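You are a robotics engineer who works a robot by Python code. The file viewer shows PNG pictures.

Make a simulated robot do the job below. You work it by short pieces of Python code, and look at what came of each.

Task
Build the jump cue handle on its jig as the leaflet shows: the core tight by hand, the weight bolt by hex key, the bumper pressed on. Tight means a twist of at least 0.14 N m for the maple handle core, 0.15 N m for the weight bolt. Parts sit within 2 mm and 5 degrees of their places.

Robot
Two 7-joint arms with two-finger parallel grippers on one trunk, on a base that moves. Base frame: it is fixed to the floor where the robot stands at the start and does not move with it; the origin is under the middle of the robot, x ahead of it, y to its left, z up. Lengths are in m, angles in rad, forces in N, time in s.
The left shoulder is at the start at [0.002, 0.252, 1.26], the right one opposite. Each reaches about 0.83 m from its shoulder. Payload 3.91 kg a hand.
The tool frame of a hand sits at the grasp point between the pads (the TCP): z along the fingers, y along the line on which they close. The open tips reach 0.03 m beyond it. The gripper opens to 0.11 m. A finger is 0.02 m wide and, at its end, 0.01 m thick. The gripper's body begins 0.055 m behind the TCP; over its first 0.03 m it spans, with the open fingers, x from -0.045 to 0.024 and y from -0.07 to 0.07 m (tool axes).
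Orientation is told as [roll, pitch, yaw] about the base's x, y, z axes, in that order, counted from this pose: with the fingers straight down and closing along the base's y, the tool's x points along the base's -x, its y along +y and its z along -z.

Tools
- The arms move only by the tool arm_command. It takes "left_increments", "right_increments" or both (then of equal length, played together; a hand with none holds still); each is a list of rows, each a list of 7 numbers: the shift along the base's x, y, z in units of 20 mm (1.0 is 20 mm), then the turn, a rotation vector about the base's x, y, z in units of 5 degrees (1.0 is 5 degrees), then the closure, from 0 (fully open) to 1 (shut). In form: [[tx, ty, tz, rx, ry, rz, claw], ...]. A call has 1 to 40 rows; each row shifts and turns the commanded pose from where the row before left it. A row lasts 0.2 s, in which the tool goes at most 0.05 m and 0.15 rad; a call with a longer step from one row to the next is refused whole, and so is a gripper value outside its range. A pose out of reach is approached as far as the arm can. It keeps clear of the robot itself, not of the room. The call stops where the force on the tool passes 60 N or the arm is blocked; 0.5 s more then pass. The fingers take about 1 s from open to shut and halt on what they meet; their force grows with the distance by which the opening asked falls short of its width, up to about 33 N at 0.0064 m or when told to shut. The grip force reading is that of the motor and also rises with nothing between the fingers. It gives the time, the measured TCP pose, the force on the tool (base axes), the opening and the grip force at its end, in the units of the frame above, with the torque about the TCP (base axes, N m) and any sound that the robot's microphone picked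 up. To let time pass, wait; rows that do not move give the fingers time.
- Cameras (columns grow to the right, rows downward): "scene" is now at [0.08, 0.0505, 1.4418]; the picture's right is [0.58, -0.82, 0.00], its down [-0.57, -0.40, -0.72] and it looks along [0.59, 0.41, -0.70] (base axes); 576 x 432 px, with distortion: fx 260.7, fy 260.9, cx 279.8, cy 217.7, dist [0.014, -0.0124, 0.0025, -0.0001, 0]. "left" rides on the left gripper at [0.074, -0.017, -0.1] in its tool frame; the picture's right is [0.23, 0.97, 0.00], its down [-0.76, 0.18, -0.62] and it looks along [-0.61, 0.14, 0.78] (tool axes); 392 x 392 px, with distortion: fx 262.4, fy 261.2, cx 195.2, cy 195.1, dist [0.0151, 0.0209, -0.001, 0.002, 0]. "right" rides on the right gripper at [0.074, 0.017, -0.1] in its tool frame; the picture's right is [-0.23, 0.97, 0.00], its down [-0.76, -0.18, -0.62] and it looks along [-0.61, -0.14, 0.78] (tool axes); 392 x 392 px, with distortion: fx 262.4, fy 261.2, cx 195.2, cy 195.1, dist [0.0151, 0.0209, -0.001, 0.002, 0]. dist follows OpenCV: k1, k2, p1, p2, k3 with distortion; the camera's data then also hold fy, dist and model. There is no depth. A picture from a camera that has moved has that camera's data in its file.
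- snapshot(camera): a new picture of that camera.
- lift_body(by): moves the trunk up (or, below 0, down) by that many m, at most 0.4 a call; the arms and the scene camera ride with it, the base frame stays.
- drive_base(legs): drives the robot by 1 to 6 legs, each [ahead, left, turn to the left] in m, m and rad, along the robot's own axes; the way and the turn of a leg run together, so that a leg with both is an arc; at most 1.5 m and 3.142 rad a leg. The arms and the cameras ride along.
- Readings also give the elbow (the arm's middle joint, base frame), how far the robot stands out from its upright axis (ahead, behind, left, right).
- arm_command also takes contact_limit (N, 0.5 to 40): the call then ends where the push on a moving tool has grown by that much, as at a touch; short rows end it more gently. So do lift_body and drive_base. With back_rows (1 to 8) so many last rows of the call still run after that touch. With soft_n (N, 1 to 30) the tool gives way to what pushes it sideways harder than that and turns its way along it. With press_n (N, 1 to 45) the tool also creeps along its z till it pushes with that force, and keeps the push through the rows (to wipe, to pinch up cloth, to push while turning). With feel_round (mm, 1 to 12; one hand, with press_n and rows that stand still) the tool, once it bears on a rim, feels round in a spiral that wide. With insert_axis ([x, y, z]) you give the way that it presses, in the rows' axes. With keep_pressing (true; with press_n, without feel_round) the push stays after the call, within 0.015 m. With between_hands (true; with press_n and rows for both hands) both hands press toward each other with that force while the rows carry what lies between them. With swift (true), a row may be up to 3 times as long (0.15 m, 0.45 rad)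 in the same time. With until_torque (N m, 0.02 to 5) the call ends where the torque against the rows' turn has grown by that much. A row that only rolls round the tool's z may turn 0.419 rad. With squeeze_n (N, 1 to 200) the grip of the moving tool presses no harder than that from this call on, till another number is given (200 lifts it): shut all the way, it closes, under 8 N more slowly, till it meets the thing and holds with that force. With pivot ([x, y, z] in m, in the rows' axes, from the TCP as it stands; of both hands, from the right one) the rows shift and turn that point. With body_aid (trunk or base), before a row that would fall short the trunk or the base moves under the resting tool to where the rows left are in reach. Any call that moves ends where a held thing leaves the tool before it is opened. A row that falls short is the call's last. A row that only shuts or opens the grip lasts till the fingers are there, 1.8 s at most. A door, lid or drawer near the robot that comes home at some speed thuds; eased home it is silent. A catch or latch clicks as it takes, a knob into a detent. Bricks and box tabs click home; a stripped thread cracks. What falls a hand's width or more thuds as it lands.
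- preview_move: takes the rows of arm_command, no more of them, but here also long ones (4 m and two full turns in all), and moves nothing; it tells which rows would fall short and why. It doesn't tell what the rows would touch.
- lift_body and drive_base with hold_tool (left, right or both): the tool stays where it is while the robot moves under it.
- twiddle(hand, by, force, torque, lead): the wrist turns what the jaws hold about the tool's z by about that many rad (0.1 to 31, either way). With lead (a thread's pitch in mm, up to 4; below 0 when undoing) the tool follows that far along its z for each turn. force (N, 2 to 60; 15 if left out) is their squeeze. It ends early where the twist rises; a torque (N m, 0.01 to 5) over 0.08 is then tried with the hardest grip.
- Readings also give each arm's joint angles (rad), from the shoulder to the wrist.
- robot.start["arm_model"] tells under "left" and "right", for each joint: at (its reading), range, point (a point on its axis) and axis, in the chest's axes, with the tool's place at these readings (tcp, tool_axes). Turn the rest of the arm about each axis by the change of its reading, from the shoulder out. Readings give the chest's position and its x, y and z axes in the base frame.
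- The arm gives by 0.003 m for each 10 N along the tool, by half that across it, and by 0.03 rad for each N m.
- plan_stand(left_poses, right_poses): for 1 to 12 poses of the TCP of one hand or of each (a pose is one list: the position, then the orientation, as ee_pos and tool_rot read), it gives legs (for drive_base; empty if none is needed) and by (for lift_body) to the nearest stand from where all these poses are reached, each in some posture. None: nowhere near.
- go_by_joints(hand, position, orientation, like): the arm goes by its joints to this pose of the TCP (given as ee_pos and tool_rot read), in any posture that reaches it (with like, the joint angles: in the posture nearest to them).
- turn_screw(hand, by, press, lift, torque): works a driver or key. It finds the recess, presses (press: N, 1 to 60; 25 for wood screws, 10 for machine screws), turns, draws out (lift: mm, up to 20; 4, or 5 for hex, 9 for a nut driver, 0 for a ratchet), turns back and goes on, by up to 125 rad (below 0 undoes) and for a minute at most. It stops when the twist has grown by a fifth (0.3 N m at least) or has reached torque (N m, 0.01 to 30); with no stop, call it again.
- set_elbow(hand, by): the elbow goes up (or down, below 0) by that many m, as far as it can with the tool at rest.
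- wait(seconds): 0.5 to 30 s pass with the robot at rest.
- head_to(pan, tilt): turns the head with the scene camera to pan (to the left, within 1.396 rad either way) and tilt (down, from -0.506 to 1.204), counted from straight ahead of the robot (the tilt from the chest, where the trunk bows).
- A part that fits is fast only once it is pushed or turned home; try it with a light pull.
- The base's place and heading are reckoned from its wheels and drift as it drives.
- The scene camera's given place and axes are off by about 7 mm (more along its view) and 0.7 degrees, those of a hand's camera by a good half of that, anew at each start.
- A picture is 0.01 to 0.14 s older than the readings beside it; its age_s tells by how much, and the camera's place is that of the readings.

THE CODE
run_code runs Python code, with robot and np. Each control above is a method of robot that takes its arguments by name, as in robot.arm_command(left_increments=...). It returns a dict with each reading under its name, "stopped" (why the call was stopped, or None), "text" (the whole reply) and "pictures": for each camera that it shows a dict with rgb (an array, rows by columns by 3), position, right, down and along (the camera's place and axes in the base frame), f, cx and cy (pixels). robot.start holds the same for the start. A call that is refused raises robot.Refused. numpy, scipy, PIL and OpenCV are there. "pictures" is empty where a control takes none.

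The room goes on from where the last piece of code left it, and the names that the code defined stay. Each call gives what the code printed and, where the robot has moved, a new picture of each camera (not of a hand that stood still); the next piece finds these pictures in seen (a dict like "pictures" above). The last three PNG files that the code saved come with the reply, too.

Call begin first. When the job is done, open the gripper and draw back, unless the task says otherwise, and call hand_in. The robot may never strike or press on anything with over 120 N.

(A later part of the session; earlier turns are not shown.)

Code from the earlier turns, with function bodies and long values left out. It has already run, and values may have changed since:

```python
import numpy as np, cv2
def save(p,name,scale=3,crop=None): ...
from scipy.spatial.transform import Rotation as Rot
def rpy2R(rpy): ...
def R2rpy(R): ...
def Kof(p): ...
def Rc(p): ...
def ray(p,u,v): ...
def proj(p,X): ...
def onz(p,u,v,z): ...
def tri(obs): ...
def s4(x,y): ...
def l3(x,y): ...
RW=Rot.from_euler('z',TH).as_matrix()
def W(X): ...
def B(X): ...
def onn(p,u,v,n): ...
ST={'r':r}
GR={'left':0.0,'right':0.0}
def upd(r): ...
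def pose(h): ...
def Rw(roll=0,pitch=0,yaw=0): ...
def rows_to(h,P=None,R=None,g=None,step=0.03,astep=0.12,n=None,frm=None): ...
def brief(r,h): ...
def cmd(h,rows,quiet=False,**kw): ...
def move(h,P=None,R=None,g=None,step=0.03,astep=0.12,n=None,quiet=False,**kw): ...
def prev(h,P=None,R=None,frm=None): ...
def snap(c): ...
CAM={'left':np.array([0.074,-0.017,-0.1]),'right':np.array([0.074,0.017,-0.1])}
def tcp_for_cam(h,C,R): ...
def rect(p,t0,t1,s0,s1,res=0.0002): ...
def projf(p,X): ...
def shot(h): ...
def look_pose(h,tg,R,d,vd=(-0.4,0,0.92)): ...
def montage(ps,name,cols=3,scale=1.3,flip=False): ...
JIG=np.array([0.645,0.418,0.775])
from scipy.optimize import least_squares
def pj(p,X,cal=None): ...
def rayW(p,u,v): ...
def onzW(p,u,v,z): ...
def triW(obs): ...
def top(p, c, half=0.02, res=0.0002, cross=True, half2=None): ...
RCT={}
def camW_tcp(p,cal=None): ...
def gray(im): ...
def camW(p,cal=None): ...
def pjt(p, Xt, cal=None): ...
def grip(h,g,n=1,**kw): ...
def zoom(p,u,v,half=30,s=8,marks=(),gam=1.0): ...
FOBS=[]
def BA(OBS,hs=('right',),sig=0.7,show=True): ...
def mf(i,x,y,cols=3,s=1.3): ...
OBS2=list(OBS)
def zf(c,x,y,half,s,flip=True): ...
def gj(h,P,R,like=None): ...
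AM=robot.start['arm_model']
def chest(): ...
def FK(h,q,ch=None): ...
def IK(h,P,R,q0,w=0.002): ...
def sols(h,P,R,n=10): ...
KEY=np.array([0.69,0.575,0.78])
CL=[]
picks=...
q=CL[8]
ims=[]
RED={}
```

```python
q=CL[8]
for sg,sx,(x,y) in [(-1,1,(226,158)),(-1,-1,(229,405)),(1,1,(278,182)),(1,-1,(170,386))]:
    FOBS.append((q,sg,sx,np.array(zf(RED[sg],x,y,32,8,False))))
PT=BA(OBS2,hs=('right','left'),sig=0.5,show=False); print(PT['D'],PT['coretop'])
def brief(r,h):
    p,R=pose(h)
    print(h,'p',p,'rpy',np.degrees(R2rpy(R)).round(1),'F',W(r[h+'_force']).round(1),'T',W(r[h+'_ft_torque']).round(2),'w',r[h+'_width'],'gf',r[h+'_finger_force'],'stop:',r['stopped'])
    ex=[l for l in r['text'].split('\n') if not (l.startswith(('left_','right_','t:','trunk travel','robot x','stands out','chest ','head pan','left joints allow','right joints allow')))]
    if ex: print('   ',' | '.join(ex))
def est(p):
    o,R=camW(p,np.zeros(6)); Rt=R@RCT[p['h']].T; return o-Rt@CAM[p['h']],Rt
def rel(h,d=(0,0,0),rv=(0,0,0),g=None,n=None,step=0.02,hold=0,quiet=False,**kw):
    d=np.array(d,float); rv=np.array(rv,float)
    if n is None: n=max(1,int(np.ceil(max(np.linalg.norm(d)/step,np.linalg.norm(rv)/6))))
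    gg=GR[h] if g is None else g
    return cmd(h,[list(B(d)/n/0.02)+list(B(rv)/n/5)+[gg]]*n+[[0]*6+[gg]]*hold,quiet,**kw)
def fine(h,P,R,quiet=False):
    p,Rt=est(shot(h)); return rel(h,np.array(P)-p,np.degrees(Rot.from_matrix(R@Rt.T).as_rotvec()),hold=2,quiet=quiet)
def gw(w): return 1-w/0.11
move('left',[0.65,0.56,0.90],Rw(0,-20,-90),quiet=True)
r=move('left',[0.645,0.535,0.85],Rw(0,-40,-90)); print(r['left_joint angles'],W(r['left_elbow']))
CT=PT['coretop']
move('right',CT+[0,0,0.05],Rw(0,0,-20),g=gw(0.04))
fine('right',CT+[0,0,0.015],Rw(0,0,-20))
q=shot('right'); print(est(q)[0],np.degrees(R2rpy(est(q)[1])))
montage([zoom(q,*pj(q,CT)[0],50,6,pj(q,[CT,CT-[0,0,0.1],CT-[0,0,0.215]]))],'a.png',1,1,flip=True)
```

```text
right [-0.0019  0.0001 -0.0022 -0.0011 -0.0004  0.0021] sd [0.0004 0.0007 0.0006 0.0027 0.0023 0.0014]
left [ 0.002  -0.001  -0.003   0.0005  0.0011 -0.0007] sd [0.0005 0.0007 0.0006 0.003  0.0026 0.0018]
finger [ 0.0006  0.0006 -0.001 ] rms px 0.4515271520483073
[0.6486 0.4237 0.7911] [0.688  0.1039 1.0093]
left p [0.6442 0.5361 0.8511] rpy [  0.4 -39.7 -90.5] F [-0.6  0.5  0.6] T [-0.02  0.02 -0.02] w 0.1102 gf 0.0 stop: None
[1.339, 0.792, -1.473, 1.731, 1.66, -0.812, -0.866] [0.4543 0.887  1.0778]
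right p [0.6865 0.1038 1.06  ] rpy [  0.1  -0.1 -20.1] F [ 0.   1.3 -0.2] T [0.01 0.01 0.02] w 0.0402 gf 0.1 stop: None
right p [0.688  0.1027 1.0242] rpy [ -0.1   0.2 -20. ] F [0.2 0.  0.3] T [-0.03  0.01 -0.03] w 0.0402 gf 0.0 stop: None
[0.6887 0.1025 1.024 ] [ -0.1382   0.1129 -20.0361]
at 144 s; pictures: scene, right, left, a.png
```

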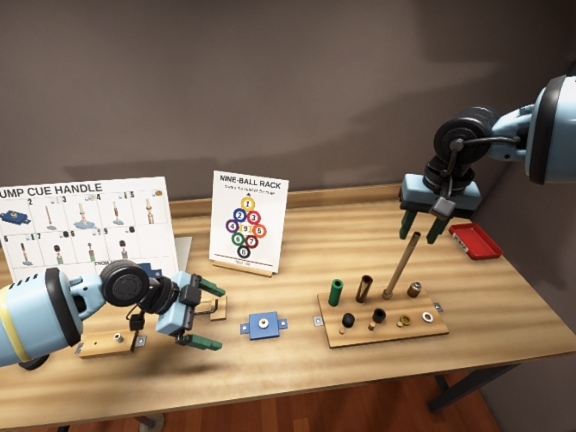

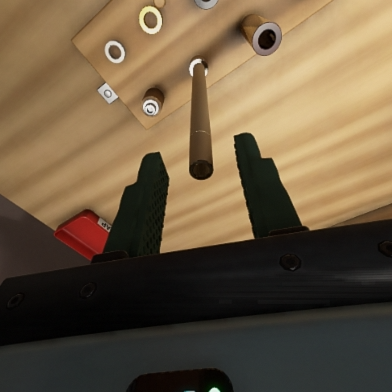

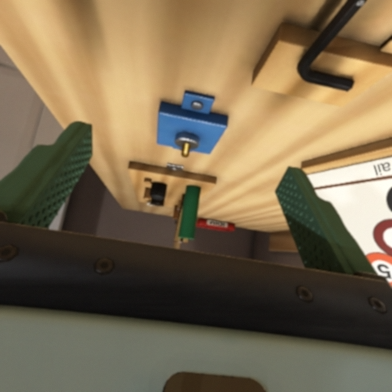

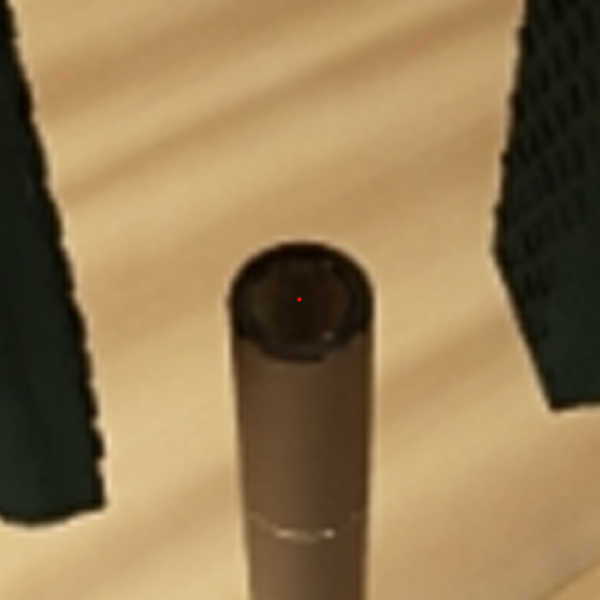

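```python
rel('right',[-0.0005,0.0014,-0.030],g=gw(0.025),hold=2,contact_limit=5)
grip('right',1,squeeze_n=8)
r=grip('right',1,n=3,squeeze_n=200)
q0=shot('right'); print(est(q0)[0],np.degrees(R2rpy(est(q0)[1])))
rel('right',[0,0,0.01],step=0.003,hold=3,contact_limit=12)
rel('right',[0,0,0.03],step=0.005,hold=3,contact_limit=12)
q1=shot('right'); print(est(q1)[0])
montage([q0,q1],'a.png',2,2,flip=True)
```

```text
right p [0.6888 0.1059 0.9943] rpy [ -0.1   0.2 -20. ] F [-0.6  0.1  0.1] T [-0.02 -0.    0.01] w 0.0254 gf 0.0 stop: None
right p [0.6887 0.1058 0.9944] rpy [ -0.1   0.2 -20. ] F [-0.9 -0.4  0.3] T [-0.04  0.03 -0.01] w 0.0137 gf 9.2 stop: None
right p [0.6886 0.1057 0.9944] rpy [ -0.2   0.2 -20. ] F [-0.1 -0.5 -0.9] T [-0.02  0.01 -0.02] w 0.0132 gf 33.0 stop: None
[0.689  0.1059 0.9944] [ -0.2206   0.1537 -19.9856]
right p [0.6888 0.1051 1.0053] rpy [ -0.1   0.2 -20. ] F [-0.2  0.4 -0.5] T [-0.01 -0.02  0.  ] w 0.0132 gf 32.3 stop: None
right p [0.6892 0.1056 1.0351] rpy [ -0.1   0.2 -20. ] F [-0.6  0.2 -0.8] T [-0.01  0.03  0.03] w 0.0132 gf 33.1 stop: None
[0.6893 0.1053 1.0344]
at 151 s; pictures: scene, right, a.png
```

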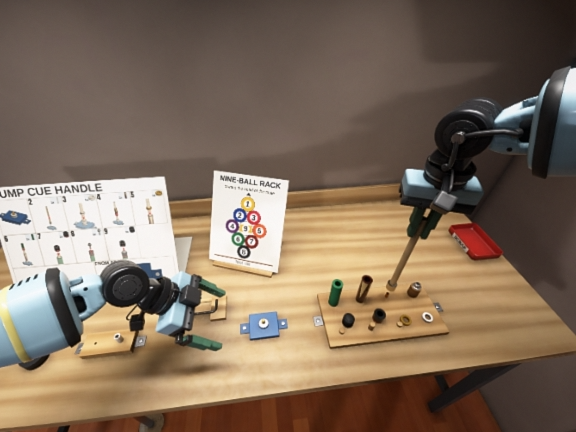

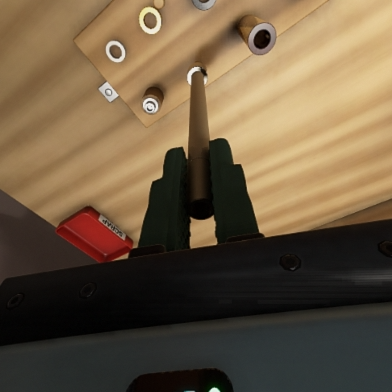

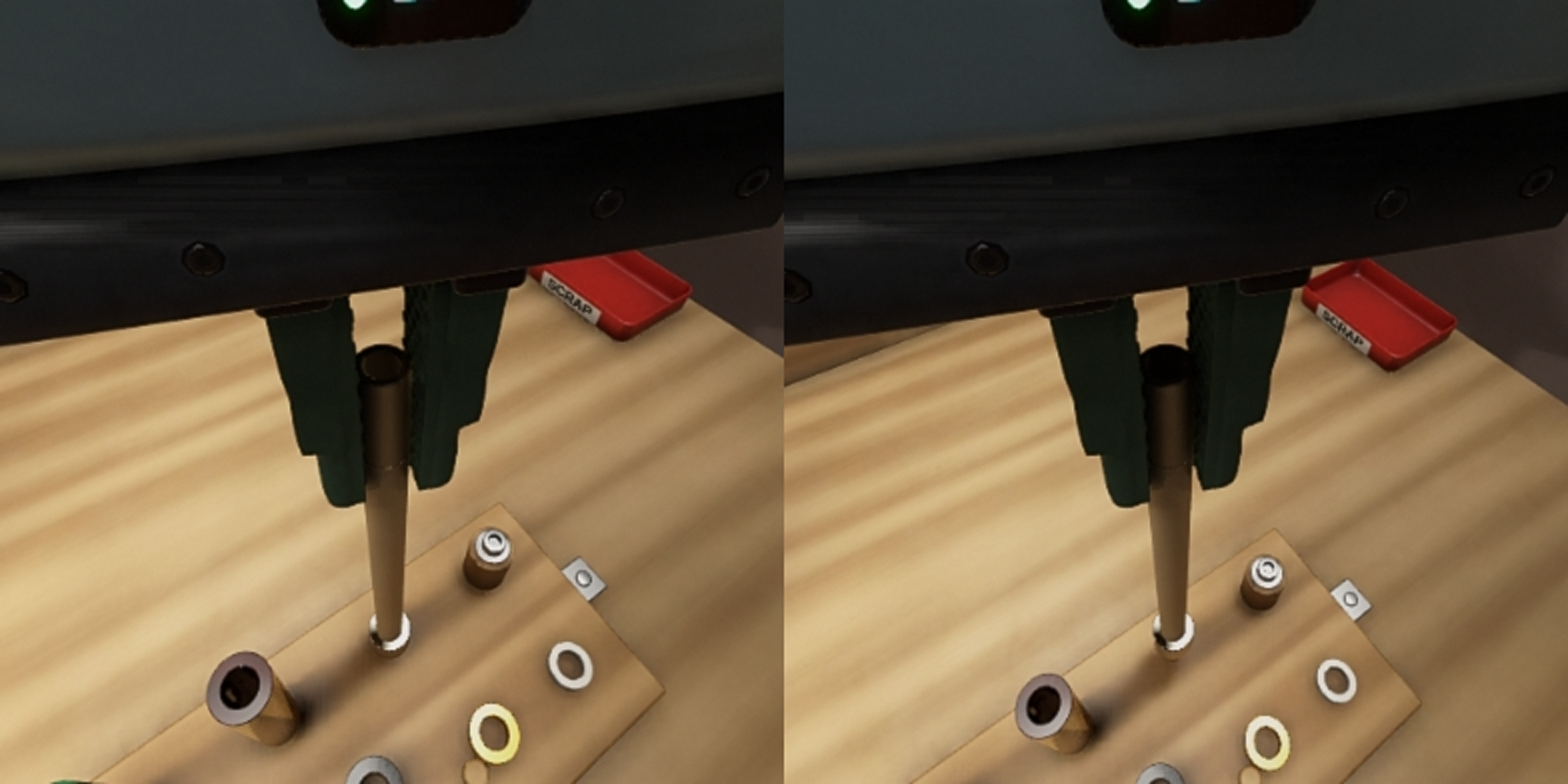

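```python
D=PT['D']
move('right',[0.688,0.105,1.12],Rw(0,0,-20),step=0.02,quiet=True)
r=move('right',[D[0],D[1],1.12],Rw(0,0,0),step=0.025)
r=move('right',[D[0],D[1],1.04],Rw(0,0,0),step=0.02)
r=fine('right',[D[0],D[1],1.020],Rw(0,0,0)); print(r['right_joint angles'])
ql=shot('left'); q=shot('right'); print(est(q)[0],np.degrees(R2rpy(est(q)[1])))
def side(p,c,half=0.025,res=0.0001,up=None,cross=True,gam=1.0):
    # view on the upright plane through c that faces the camera; returns image and the picture's right direction
    o,_=camW(p); v=np.array(c)-o; v[2]=0; v/=np.linalg.norm(v); rt=np.array([v[1],-v[0],0])
    hv=half if up is None else up
    a=np.arange(-half,half+1e-9,res); b=np.arange(hv,-hv-1e-9,-res); A,Z=np.meshgrid(a,b)
    X=np.array(c)+A[...,None]*rt+Z[...,None]*np.array([0,0,1.])
    uv=pj(p,X.reshape(-1,3)).reshape(*A.shape,2).astype(np.float32)
    im=cv2.remap(p['rgb'],uv[...,0],uv[...,1],cv2.INTER_CUBIC)
    if gam!=1: im=(255*(im/255.)**gam).astype(np.uint8)
    if cross: im[len(b)//2,::5]=(255,0,0); im[::5,len(a)//2]=(255,0,0)
    print('side view right dir',rt.round(2),'dist',np.linalg.norm(np.array(c)-o).round(3),'elev',np.degrees(np.arcsin((o[2]-c[2])/np.linalg.norm(np.array(c)-o))).round(0))
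    return im
montage([side(ql,D,0.03),side(q,D,0.03)],'a.png',2,1)
```

```text
right p [0.6661 0.2781 1.1202] rpy [ 0.2 -0.2 -8.7] F [ 1.1  0.2 -0.3] T [-0.02 -0.   -0.01] w 0.0132 gf 33.3 stop: None
    right hand out of reach, approached as far as the arm can: row 8 (row 8: joint 2 at its end (1 is at the shoulder); short by 0.023 m and 0.017 rad)
right p [0.6655 0.2792 1.1196] rpy [ 0.2 -0.1 -9.2] F [ 0.1  0.6 -1.5] T [-0.03  0.01 -0.01] w 0.0132 gf 33.4 stop: None
    right hand out of reach, approached as far as the arm can: row 1 (row 1: joint 2 at its end (1 is at the shoulder); short by 0.019 m and 0.017 rad)
right p [0.6659 0.2787 1.1188] rpy [ 0.2 -0.1 -9.2] F [-0.3  0.5 -0.1] T [ 0.02 -0.02  0.  ] w 0.0132 gf 32.9 stop: None
    right hand out of reach, approached as far as the arm can: row 1 (row 1: joint 2 at its end (1 is at the shoulder); short by 0.018 m and 0.017 rad)
[-1.051, 2.559, 1.611, 1.754, -1.382, 1.684, -1.798]
[0.666  0.2794 1.1181] [ 0.2166 -0.0904 -9.1958]
side view right dir [-1.   -0.09  0.  ] dist 0.252 elev 21.0
side view right dir [ 0.91 -0.43  0.  ] dist 0.448 elev 73.0
at 156 s; pictures: scene, right, a.png
```

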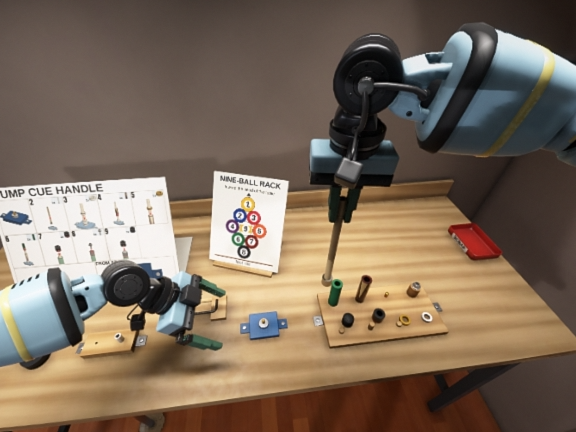

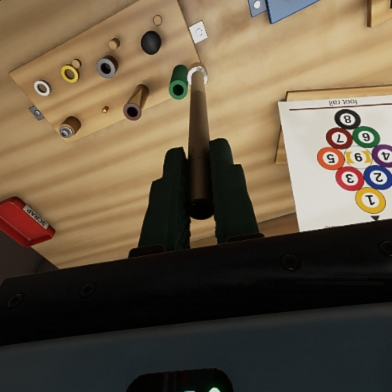

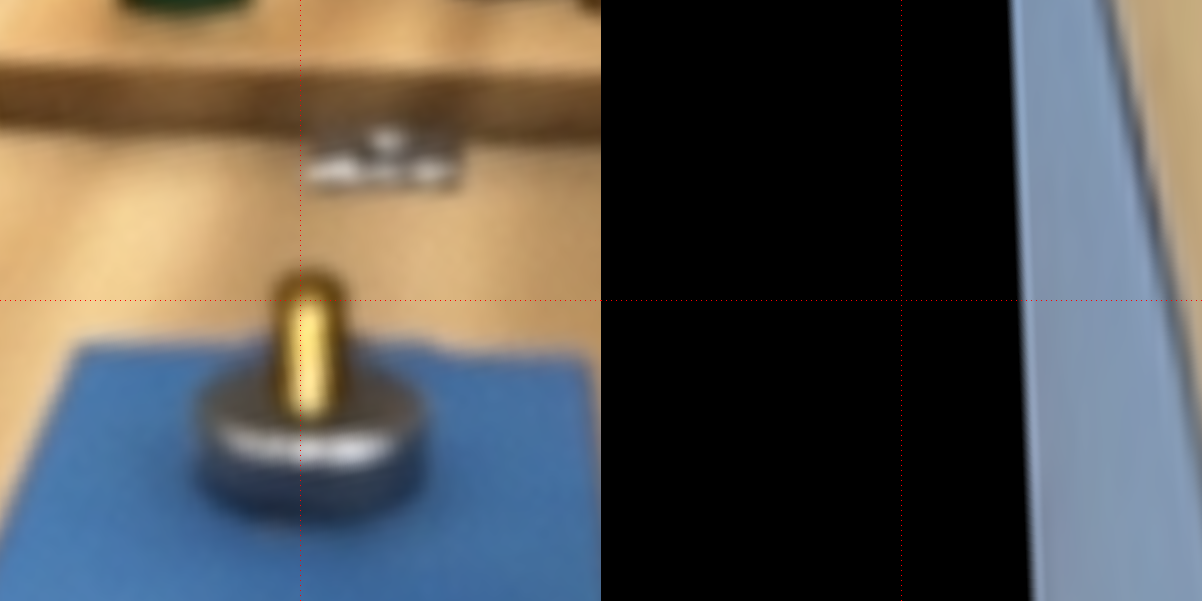

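```python
class Short(Exception): pass
def cmd(h,rows,quiet=False,**kw):
    for i in range(0,len(rows),40):
        r=upd(robot.arm_command(**{h+'_increments':[[float(x) for x in q] for q in rows[i:i+40]]},**kw))
        if r['stopped'] or 'out of reach' in r['text']: break
    GR[h]=rows[-1][6]
    if not quiet or r['stopped'] or 'out of reach' in r['text']: brief(r,h)
    if 'out of reach' in r['text']: raise Short()
    return r
r=move('right',[0.53,0.02,1.16],Rw(0,0,-20),step=0.025); print(r['right_joint angles'],W(r['right_elbow']))
a=sols('right',[0.53,0.02,1.16],Rw(0,0,-20))
```

```text
right p [0.5286 0.0181 1.1576] rpy [  0.1  -0.1 -19.8] F [-0.3  0.4 -0.5] T [-0.01 -0.01  0.02] w 0.0132 gf 33.1 stop: None
[-0.635, 1.707, 1.396, 2.152, -1.255, 1.88, -2.037] [ 0.2988 -0.1589  1.2428]
[ 0.35  2.03  0.19  2.15  2.07 -1.49  0.94] margin 0.37 elbow [ 0.26 -0.13  1.36]
[ 2.95 -0.4   2.23  2.15  0.74  1.09  2.3 ] margin 0.0 elbow [0.41 0.27 1.47]
[ 2.16  1.43 -1.37  2.15 -1.27  1.93 -2.02] margin 0.07 elbow [ 0.31 -0.16  1.23]
[ 0.35  2.03  0.19  2.15 -1.07  1.49 -2.2 ] margin 0.37 elbow [ 0.26 -0.13  1.36]
at 159 s; pictures: scene, right
```

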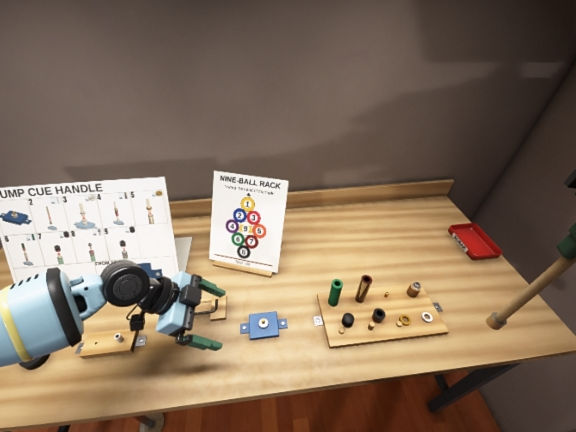

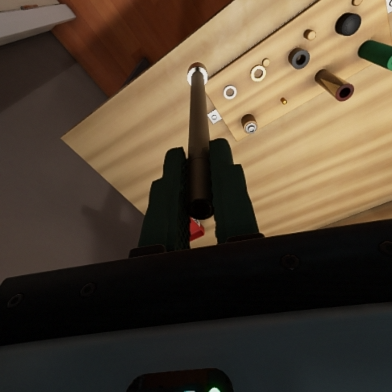

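```python
r=gj('right',[0.54,0.03,1.15],Rw(0,0,-20),like=[2.3,1.35,-1.55,2.13,-1.27,1.86,-2.02])
prev('right',[D[0],D[1],1.13],Rw(0,0,0))
save(shot('right'),'a.png',2)
```

```text
Traceback (most recent call last):
  File "code30", line 2, in <module>
    r=gj('right',[0.54,0.03,1.15],Rw(0,0,-20),like=[2.3,1.35,-1.55,2.13,-1.27,1.86,-2.02])
  File "code22", line 13, in gj
    r=upd(robot.go_by_joints(hand=h,position=[float(x) for x in B(P)],orientation=[float(x) for x in R2rpy(RW@R)],**kw)); brief(r,h); print(r[h+'_joint angles'],W(r[h+'_elbow'])); return r
          ~~~~~~~~~~~~~~~~~~^^^^^^^^^^^^^^^^^^^^^^^^^^^^^^^^^^^^^^^^^^^^^^^^^^^^^^^^^^^^^^^^^^^^^^^^^^^^^^^^^^^^^^^^^^^
Refused: it found no way there; nothing moved
at 159 s; pictures: scene
```

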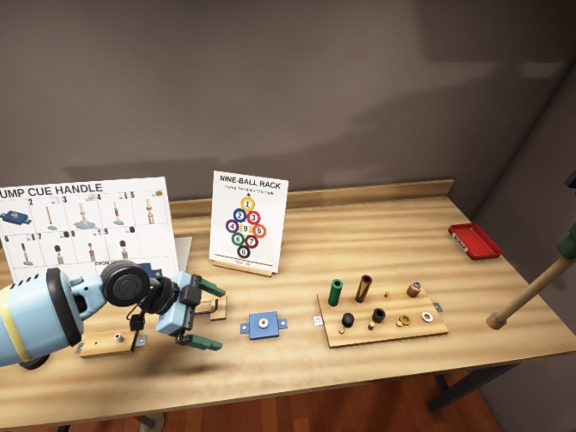

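```python
r=move('right',[0.51,0.03,1.04],Rw(0,0,-20),step=0.025); print(r['right_joint angles'],W(r['right_elbow']))
r=upd(robot.set_elbow(hand='right',by=-0.1)); brief(r,'right'); print(r['right_joint angles'],W(r['right_elbow']))
prev('right',[0.56,0.40,1.04],Rw(0,0,0))
```

```text
right p [0.511  0.0311 1.0414] rpy [ -0.1  -0.1 -20.3] F [ 0.9  0.5 -1.2] T [0.02 0.   0.  ] w 0.0132 gf 32.6 stop: None
[-0.773, 1.604, 1.18, 2.337, -1.503, 1.62, -1.993] [ 0.2744 -0.1675  1.2145]
right p [0.511  0.0309 1.0418] rpy [ -0.1   0.  -20.3] F [ 0.5 -0.4 -0.5] T [-0.02  0.01  0.  ] w 0.0132 gf 33.1 stop: None
    right hand out of reach, approached as far as the arm can: row 1
[-0.771, 1.604, 1.182, 2.335, -1.501, 1.621, -1.993] [ 0.274  -0.1679  1.2173]
right hand would fall short: row 7, 8 (row 7: joint 1, 2 at its end (1 is at the shoulder); short by 0.039 m and 0.035 rad; another posture of the arm reaches the last pose; with body_aid the robot looks for a place from which the rows are in reach)
at 161 s; pictures: scene, right
```

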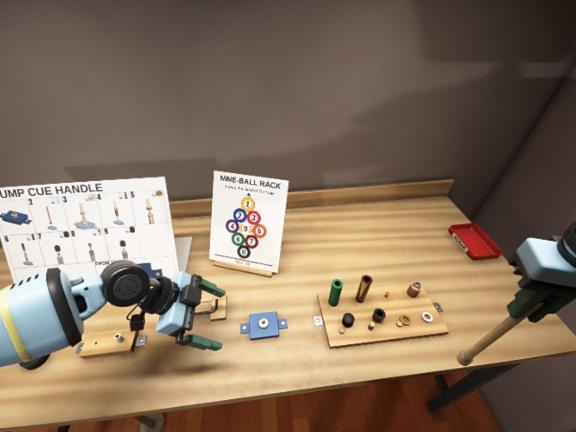

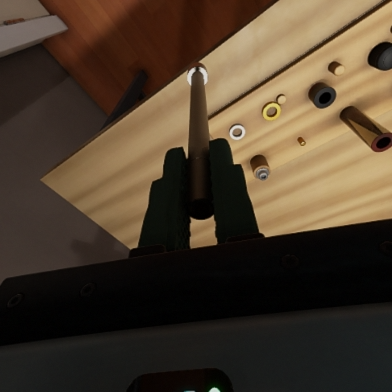

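```python
def simj(h,q1,L=0.22):
    q0=np.array(ST['r'][h+'_joint angles'])
    for s in np.linspace(0,1,7):
        P,R,pts=FK(h,q0+(np.array(q1)-q0)*s); print(P,np.degrees(R2rpy(R)).round(0),'tip',P+L*R[:,2])
q0=np.array(ST['r']['right_joint angles'])
q1,e=IK('right',np.array([0.515,0.04,1.04]),Rw(0,0,-20),np.array([1.5,1.45,-1.1,2.33,-1.5,1.62,-2.0])); print(q1,e)
simj('right',q1)
```

```text
[ 1.6438  1.5081 -1.2286  2.3317 -1.5188  1.6477 -1.9707] 0.00010418967669870883
[0.5107 0.033  1.043 ] [  0.  -0. -20.] tip [0.5112 0.033  0.823 ]
[0.5082 0.0271 1.043 ] [ -0.  -0. -22.] tip [0.5086 0.0264 0.823 ]
[0.5067 0.025  1.0415] [  0.   0. -22.] tip [0.5071 0.0259 0.8215]
[0.5069 0.0269 1.0394] [  1.   0. -23.] tip [0.5072 0.0301 0.8195]
[0.5088 0.0315 1.038 ] [  1.   0. -22.] tip [0.5089 0.0362 0.818 ]
[0.5118 0.0367 1.038 ] [  1.   0. -21.] tip [0.5118 0.0407 0.818 ]
[0.515 0.04  1.04 ] [  0.   0. -20.] tip [0.515 0.04  0.82 ]
at 161 s; pictures: none, as the robot has not moved
```

```python
r=gj('right',[0.515,0.04,1.04],Rw(0,0,-20),like=q1)
prev('right',[0.56,0.40,1.04],Rw(0,0,0))
```

```text
right p [0.5156 0.0402 1.04  ] rpy [  0.2   0.1 -19.9] F [ 0.1  0.1 -0.9] T [ 0.02 -0.06  0.  ] w 0.0132 gf 32.9 stop: None
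[-1.175, 1.625, 1.616, 2.337, -1.496, 1.641, -1.97] [ 0.2827 -0.1657  1.2065]
right hand would fall short: row 7, 8 (row 7: joint 2 at its end (1 is at the shoulder); short by 0.04 m and 0.035 rad; another posture of the arm reaches the last pose; with body_aid the robot looks for a place from which the rows are in reach)
at 167 s; pictures: scene, right
```

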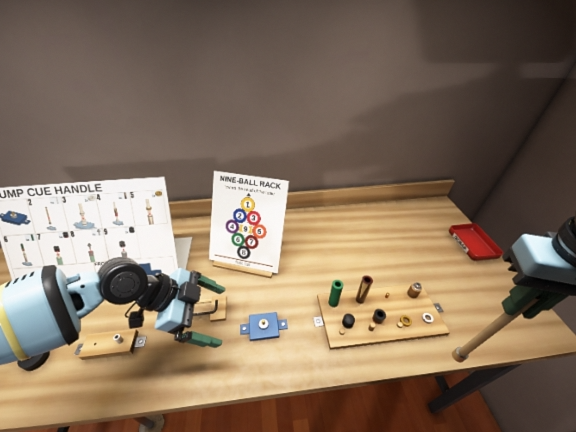

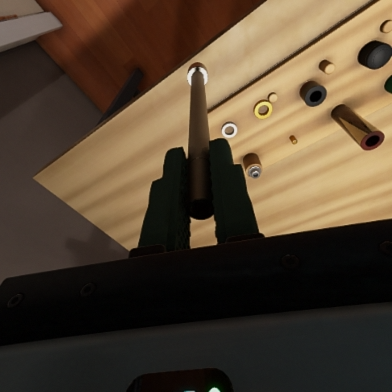

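```python
r=move('right',[0.42,-0.03,1.04],Rw(0,0,-20),step=0.015); print(r['right_joint angles'],W(r['right_elbow']))
r=upd(robot.set_elbow(hand='right',by=-0.12)); brief(r,'right'); print(r['right_joint angles'],W(r['right_elbow']))
prev('right',[0.56,0.40,1.04],Rw(0,0,0))
```

```text
right p [ 0.4216 -0.0302  1.039 ] rpy [ -0.3  -0.2 -19.9] F [ 0.2  0.2 -1. ] T [0.   0.01 0.02] w 0.0132 gf 33.4 stop: None
[-0.867, 1.182, 1.382, 2.468, -1.538, 1.785, -2.272] [ 0.1445 -0.1538  1.164 ]
right p [ 0.4202 -0.0302  1.041 ] rpy [ -0.3  -0.2 -20. ] F [-0.3  0.  -0.4] T [0.03 0.01 0.01] w 0.0132 gf 33.2 stop: None
    right hand out of reach, approached as far as the arm can: row 1
[-0.391, 1.103, 1.031, 2.466, -1.602, 2.007, -2.271] [ 0.161  -0.1422  1.1013]
right hand would fall short: row 1, 2, 3, 4, 5, 6, 7 (row 1: joint 4 at its end (1 is at the shoulder); short by 0.009 m and 0.0 rad; another posture of the arm reaches the last pose; with body_aid the robot looks for a place from which the rows are in reach)
at 170 s; pictures: scene, right
```

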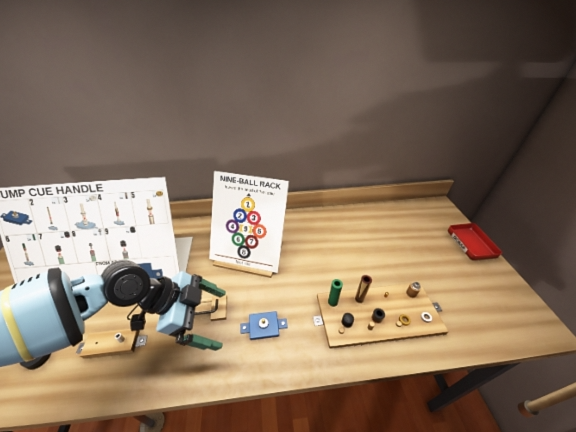

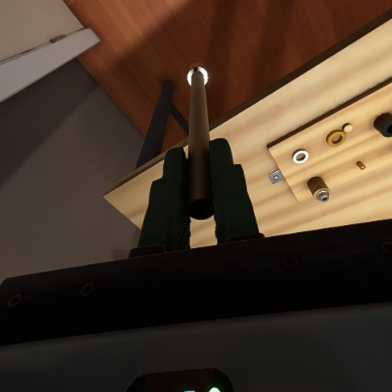

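```python
r=move('right',[0.54,0.05,1.025],Rw(0,0,-20),step=0.015); print(r['right_joint angles'],W(r['right_elbow']))
prev('right',[0.56,0.42,1.05],Rw(0,0,0))
```

```text
right p [0.5393 0.0494 1.0241] rpy [ -0.    0.1 -20. ] F [-0.7  0.2 -0.5] T [ 0.03 -0.02 -0.03] w 0.0132 gf 32.9 stop: None
[-0.565, 1.761, 0.846, 2.267, -1.506, 1.457, -1.955] [ 0.3104 -0.1553  1.2491]
right hand would fall short: row 6, 7, 8 (row 6: joint 1, 2 at its end (1 is at the shoulder); short by 0.012 m and 0.017 rad; another posture of the arm reaches the last pose; with body_aid the robot looks for a place from which the rows are in reach)
at 173 s; pictures: scene, right
```

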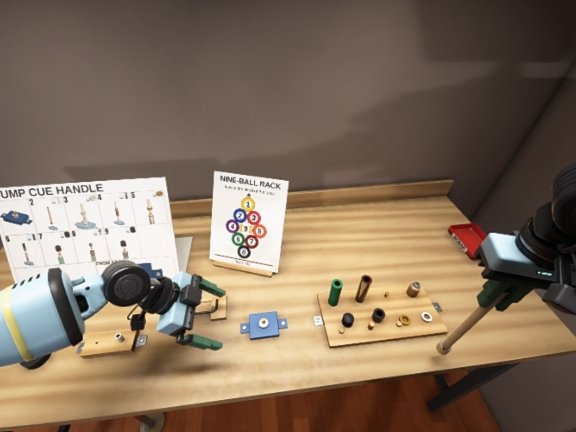

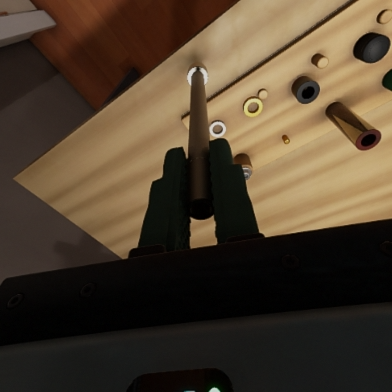

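```python
r=move('right',[0.43,-0.03,1.02],Rw(0,0,-20),step=0.02,quiet=True)
for P in [None,[0.455,-0.02,1.02],[0.48,-0.005,1.02],[0.50,0.01,1.02],[0.52,0.03,1.02],[0.54,0.07,1.02]]:
    if P is not None: r=move('right',P,Rw(0,0,-20),step=0.015,quiet=True)
    r=upd(robot.set_elbow(hand='right',by=-0.06 if P else -0.12)); print(r['right_joint angles'],W(r['right_elbow']),pose('right')[0])
prev('right',[0.56,0.42,1.05],Rw(0,0,0))
```

```text
[-0.293, 1.07, 0.871, 2.44, -1.696, 2.005, -2.297] [ 0.1698 -0.1361  1.0871] [ 0.4294 -0.03    1.0201]
[-0.117, 1.124, 0.695, 2.402, -1.7, 2.005, -2.238] [ 0.2021 -0.1431  1.0808] [ 0.4557 -0.0201  1.0194]
[0.099, 1.166, 0.463, 2.367, -1.705, 2.0, -2.159] [ 0.2374 -0.1447  1.0869] [ 0.4802 -0.0047  1.0206]
[0.291, 1.199, 0.232, 2.332, -1.714, 1.97, -2.11] [ 0.2608 -0.1503  1.0918] [0.4998 0.009  1.0203]
[0.555, 1.166, -0.026, 2.307, -1.73, 1.995, -2.039] [ 0.2954 -0.1374  1.0843] [0.5192 0.0314 1.0193]
[0.85, 1.101, -0.339, 2.286, -1.737, 2.007, -1.906] [ 0.3381 -0.1252  1.0884] [0.5427 0.0697 1.019 ]
every row is in reach
at 185 s; pictures: scene, right
```

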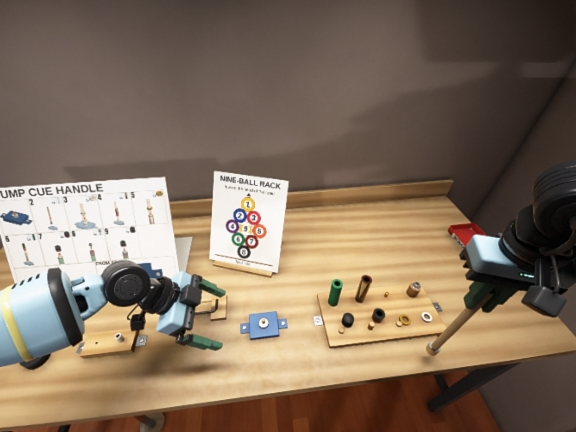

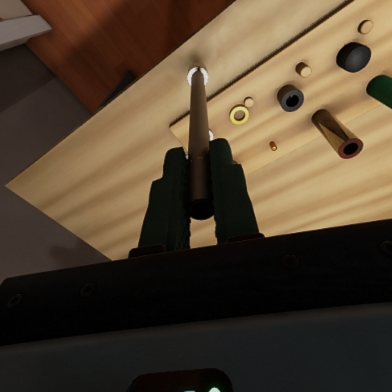

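```python
r=move('right',[0.56,0.40,1.045],Rw(0,0,0),step=0.025); print(r['right_joint angles'])
r=move('right',[D[0],D[1],1.045],Rw(0,0,0),step=0.02)
r=fine('right',[D[0],D[1],1.021],Rw(0,0,0)); print(r['right_joint angles'])
ql=shot('left'); q=shot('right'); print(est(q)[0],np.degrees(R2rpy(est(q)[1])))
montage([side(ql,D+[0,0,0.005],0.03),side(q,D+[0,0,0.005],0.03)],'a.png',2,1)
```

```text
right p [0.557  0.4009 1.0469] rpy [ 0.   0.2 -0.3] F [-0.2  0.5 -0.7] T [-0.01 -0.02  0.01] w 0.0132 gf 33.4 stop: None
[1.796, 0.297, -1.389, 1.988, -1.587, 1.747, -1.457]
right p [0.6498 0.4232 1.0458] rpy [-0.2 -0.1  0.3] F [-0.1 -0.6 -0.7] T [0.02 0.   0.01] w 0.0132 gf 32.4 stop: None
right p [0.6472 0.4242 1.0198] rpy [ 0.4 -0.1 -0.2] F [ 0.5  0.4 -0.9] T [-0.05 -0.    0.  ] w 0.0132 gf 32.8 stop: None
[1.778, 0.206, -1.429, 1.618, -1.674, 1.686, -1.742]
[0.6476 0.4241 1.02  ] [ 0.4379 -0.0924 -0.2144]
side view right dir [-1.   -0.08  0.  ] dist 0.251 elev 20.0
side view right dir [-0.2  -0.98  0.  ] dist 0.335 elev 76.0
at 190 s; pictures: scene, right, a.png
```

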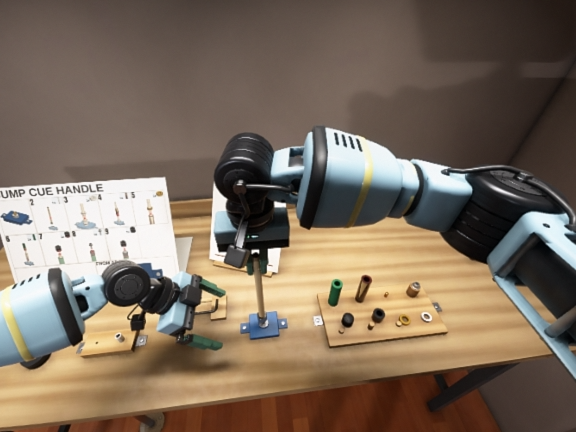

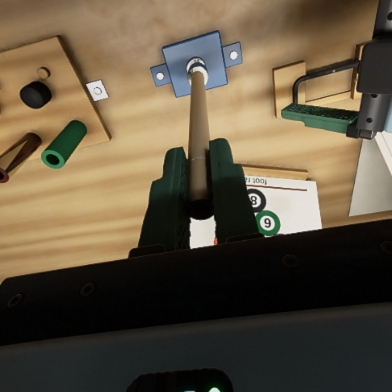

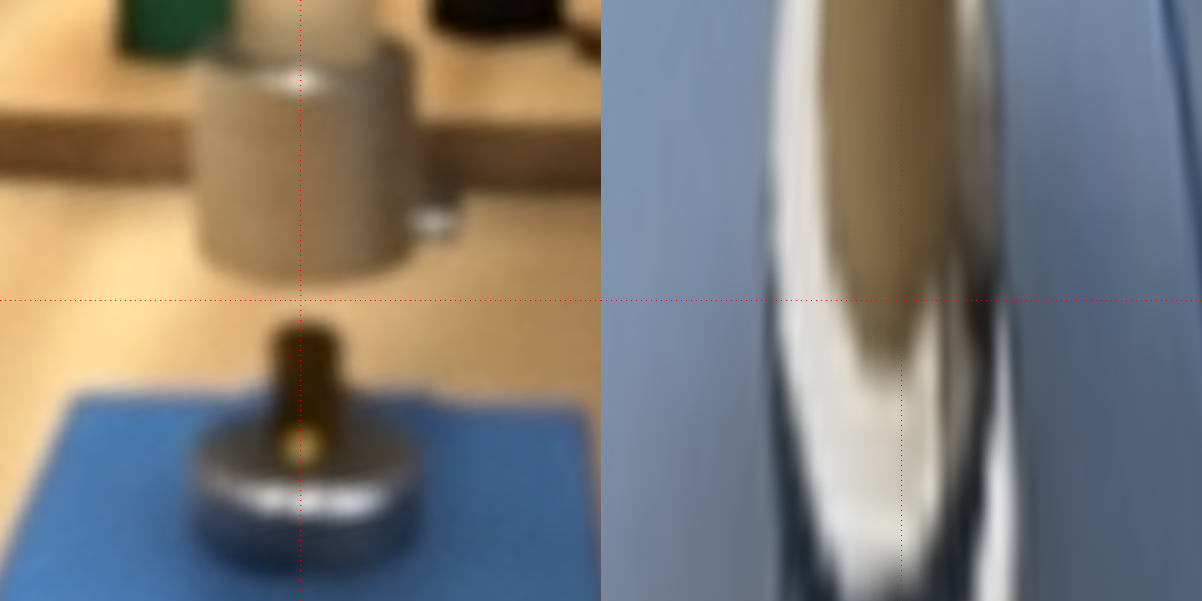

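```python
rel('right',[0.0003,-0.0002,-0.003],[-0.4,0,0],hold=2)
move('left',[0.56,0.53,0.87],Rw(0,-40,-50),quiet=True)
r=move('left',[0.565,0.455,0.85],Rw(0,-40,-15)); print(r['left_joint angles'])
ql=shot('left'); q=shot('right'); print(est(q)[0],np.degrees(R2rpy(est(q)[1])))
montage([side(ql,D+[0,0,0.005],0.03),side(q,D+[0,0,-0.005],0.03)],'a.png',2,1)
```

```text
right p [0.6497 0.4226 1.0177] rpy [-0.1  0.  -0.2] F [ 0.1  0.2 -0.9] T [-0.   -0.03  0.02] w 0.0131 gf 33.0 stop: None
left p [0.5646 0.455  0.8513] rpy [ -0.1 -40.  -15. ] F [-0.1  0.   1.2] T [-0.02  0.02  0.  ] w 0.1102 gf 0.1 stop: None
[0.862, 0.45, -1.33, 2.175, 0.005, -1.543, 1.15]
[0.6487 0.4232 1.0179] [-0.0466 -0.0851 -0.2807]
side view right dir [-0.23 -0.97  0.  ] dist 0.229 elev 21.0
side view right dir [-0.2  -0.98  0.  ] dist 0.342 elev 77.0
at 194 s; pictures: scene, left, a.png
```

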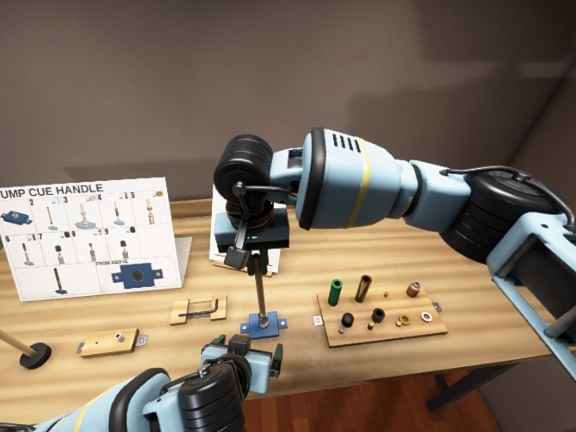

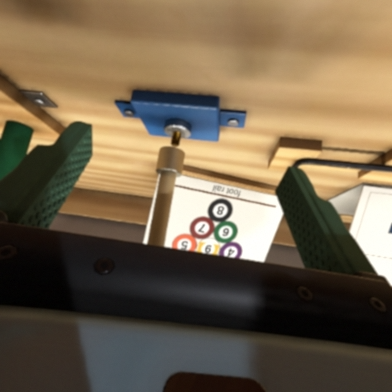

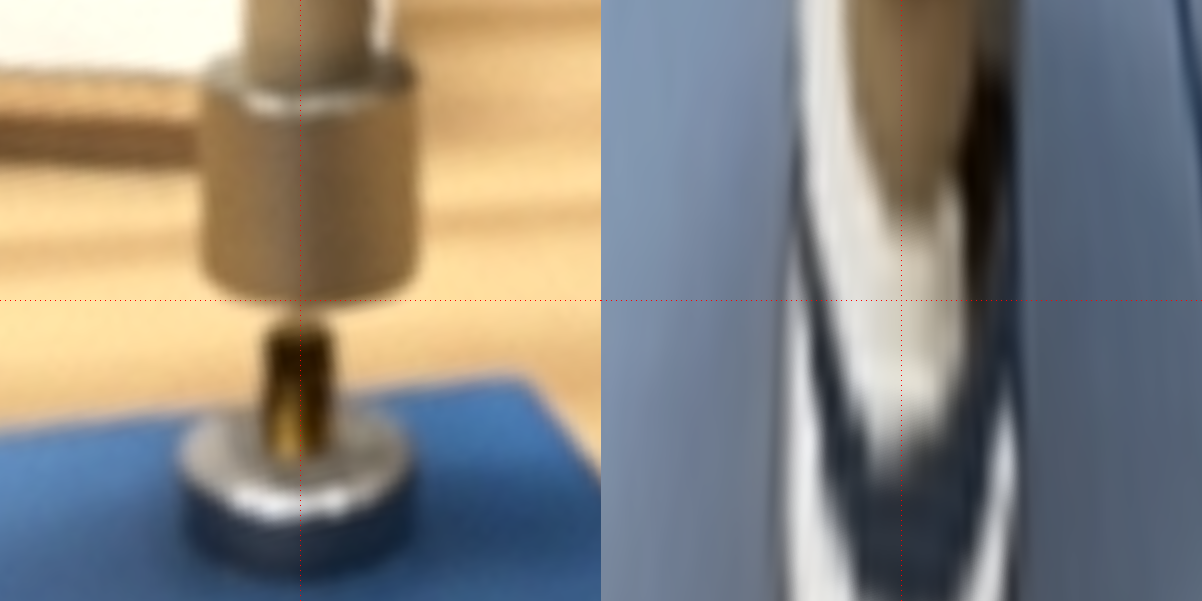

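```python
rel('right',[0.0,0.0011,-0.003],hold=2)
qa=shot('left')
r=rel('right',[0,0,-0.016],step=0.001,contact_limit=3)
r=upd(robot.wait(seconds=0.6)); brief(r,'right')
qb=shot('left')
montage([side(qa,D,0.03),side(qb,D,0.03)],'a.png',2,1)
```

```text
right p [0.6492 0.4241 1.0147] rpy [-0.1  0.  -0.2] F [-0.8 -0.2 -0.3] T [-0.01 -0.02  0.01] w 0.0131 gf 33.1 stop: None
right p [0.6486 0.4246 1.005 ] rpy [-0.1  0.  -0.2] F [-0.5 -1.9  0.4] T [0.01 0.02 0.  ] w 0.0131 gf 33.3 stop: stopped in row 10 (right hand): the force on the tool changed by as much as was asked; the commanded pose now lies on the row's line, as far along as the tool got
    stopped in row 10 (right hand): the force on the tool changed by as much as was asked; the commanded pose now lies on the row's line, as far along as the tool got
right p [0.6486 0.4245 1.005 ] rpy [-0.1  0.  -0.2] F [ 0.  -2.2  0.5] T [-0.02  0.02 -0.04] w 0.0131 gf 32.8 stop: None
side view right dir [-0.23 -0.97  0.  ] dist 0.232 elev 23.0
side view right dir [-0.23 -0.97  0.  ] dist 0.232 elev 23.0
at 198 s; pictures: scene, right, a.png
```

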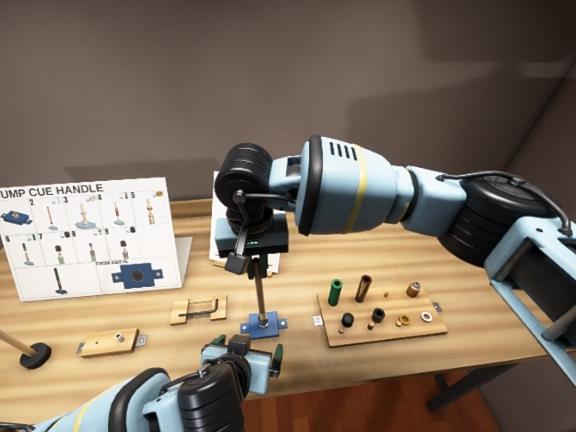

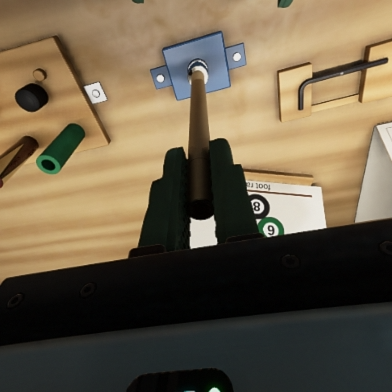

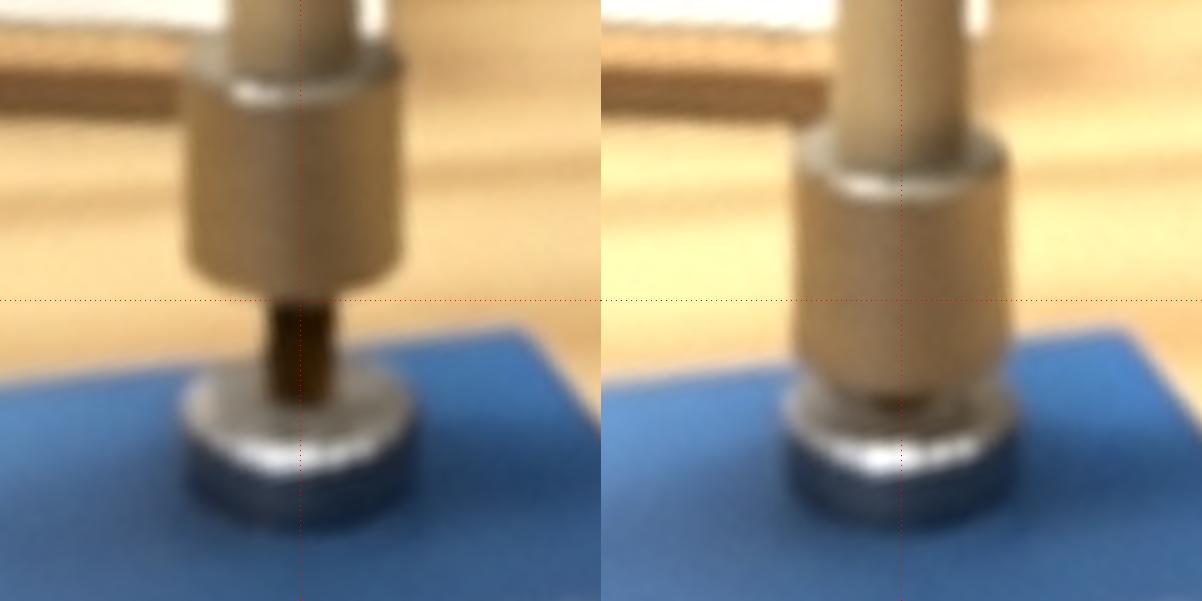

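```python
r=rel('right',[0,-0.0005,0],hold=3)
r=rel('right',[0,0,0],[0,0,-180],n=24,press_n=4,until_torque=0.1)
r=upd(robot.wait(seconds=0.6)); brief(r,'right'); print(r['right_joint angles'])
qc=shot('left')
montage([side(qb,D,0.03),side(qc,D,0.03)],'a.png',2,1)
```

```text
right p [0.6483 0.4243 1.005 ] rpy [-0.1  0.  -0.2] F [ 1.8 -0.3  0.5] T [-0.02 -0.02  0.  ] w 0.0131 gf 32.8 stop: None
right p [0.6485 0.424  1.0044] rpy [   0.     0.1 -179.9] F [ 3.8 -1.   4.6] T [-0.04  0.05  0.04] w 0.0131 gf 33.0 stop: None
right p [0.6485 0.424  1.0044] rpy [   0.     0.1 -179.9] F [ 1.8 -0.7  3.9] T [-0.05  0.06  0.  ] w 0.0131 gf 33.5 stop: None
[1.635, 0.178, -1.3, 1.607, -1.82, 1.798, 1.367]
side view right dir [-0.23 -0.97  0.  ] dist 0.232 elev 23.0
side view right dir [-0.23 -0.97  0.  ] dist 0.232 elev 23.0
at 205 s; pictures: scene, right, a.png
```

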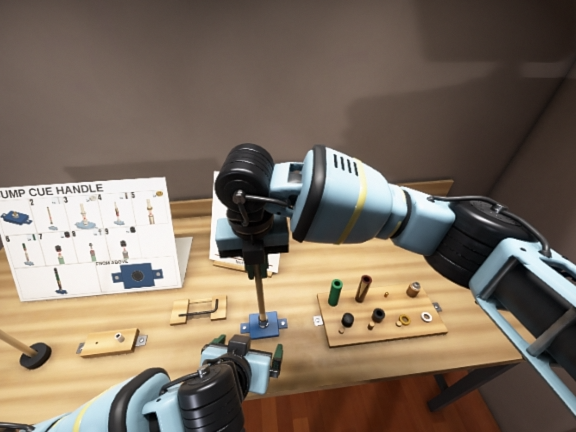

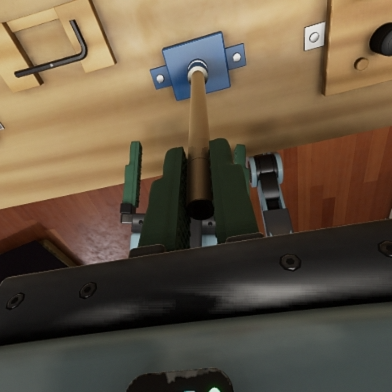

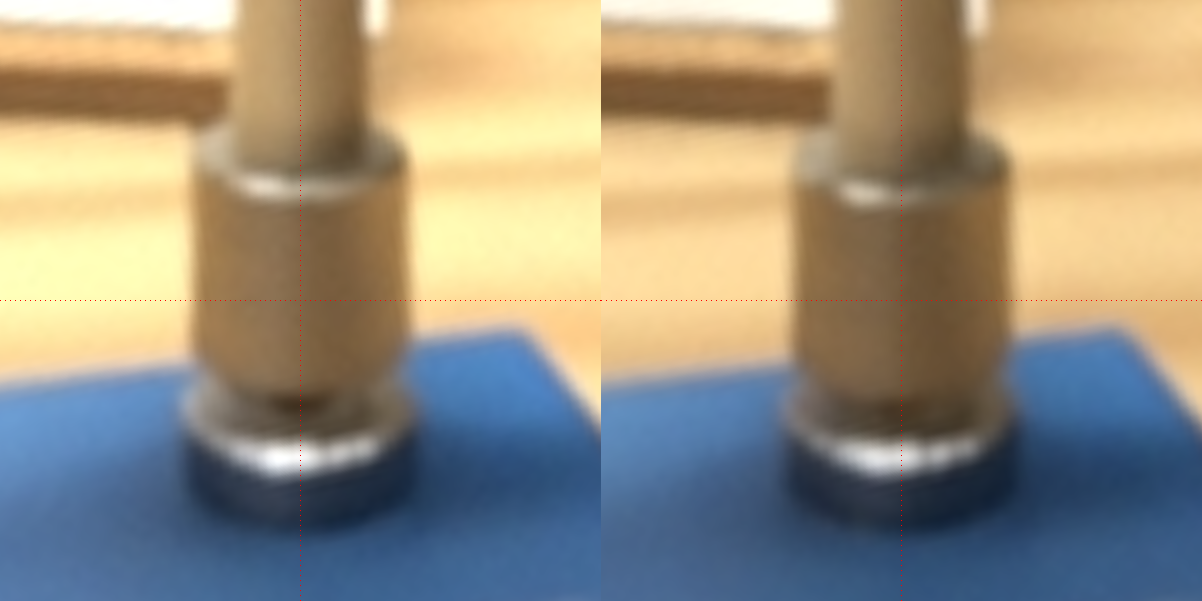

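```python
r=upd(robot.twiddle(hand='right',by=14,force=15,torque=0.22,lead=1.25)); brief(r,'right'); print(r['right_joint angles'])
qd=shot('left')
montage([side(qc,D,0.03),side(qd,D,0.03)],'a.png',2,1)
```

```text
right p [0.6485 0.4236 1.0014] rpy [ -0.1   0.5 -83. ] F [-0.1 -1.5 -0.6] T [-0.01 -0.02 -0.01] w 0.0224 gf 0.0 stop: None
    fingers rolled: 13.998 | strokes: 6
[1.745, 0.206, -1.445, 1.609, -1.707, 1.665, -0.307]
side view right dir [-0.23 -0.97  0.  ] dist 0.232 elev 23.0
side view right dir [-0.23 -0.97  0.  ] dist 0.232 elev 23.0
at 256 s; pictures: scene, right, a.png
```

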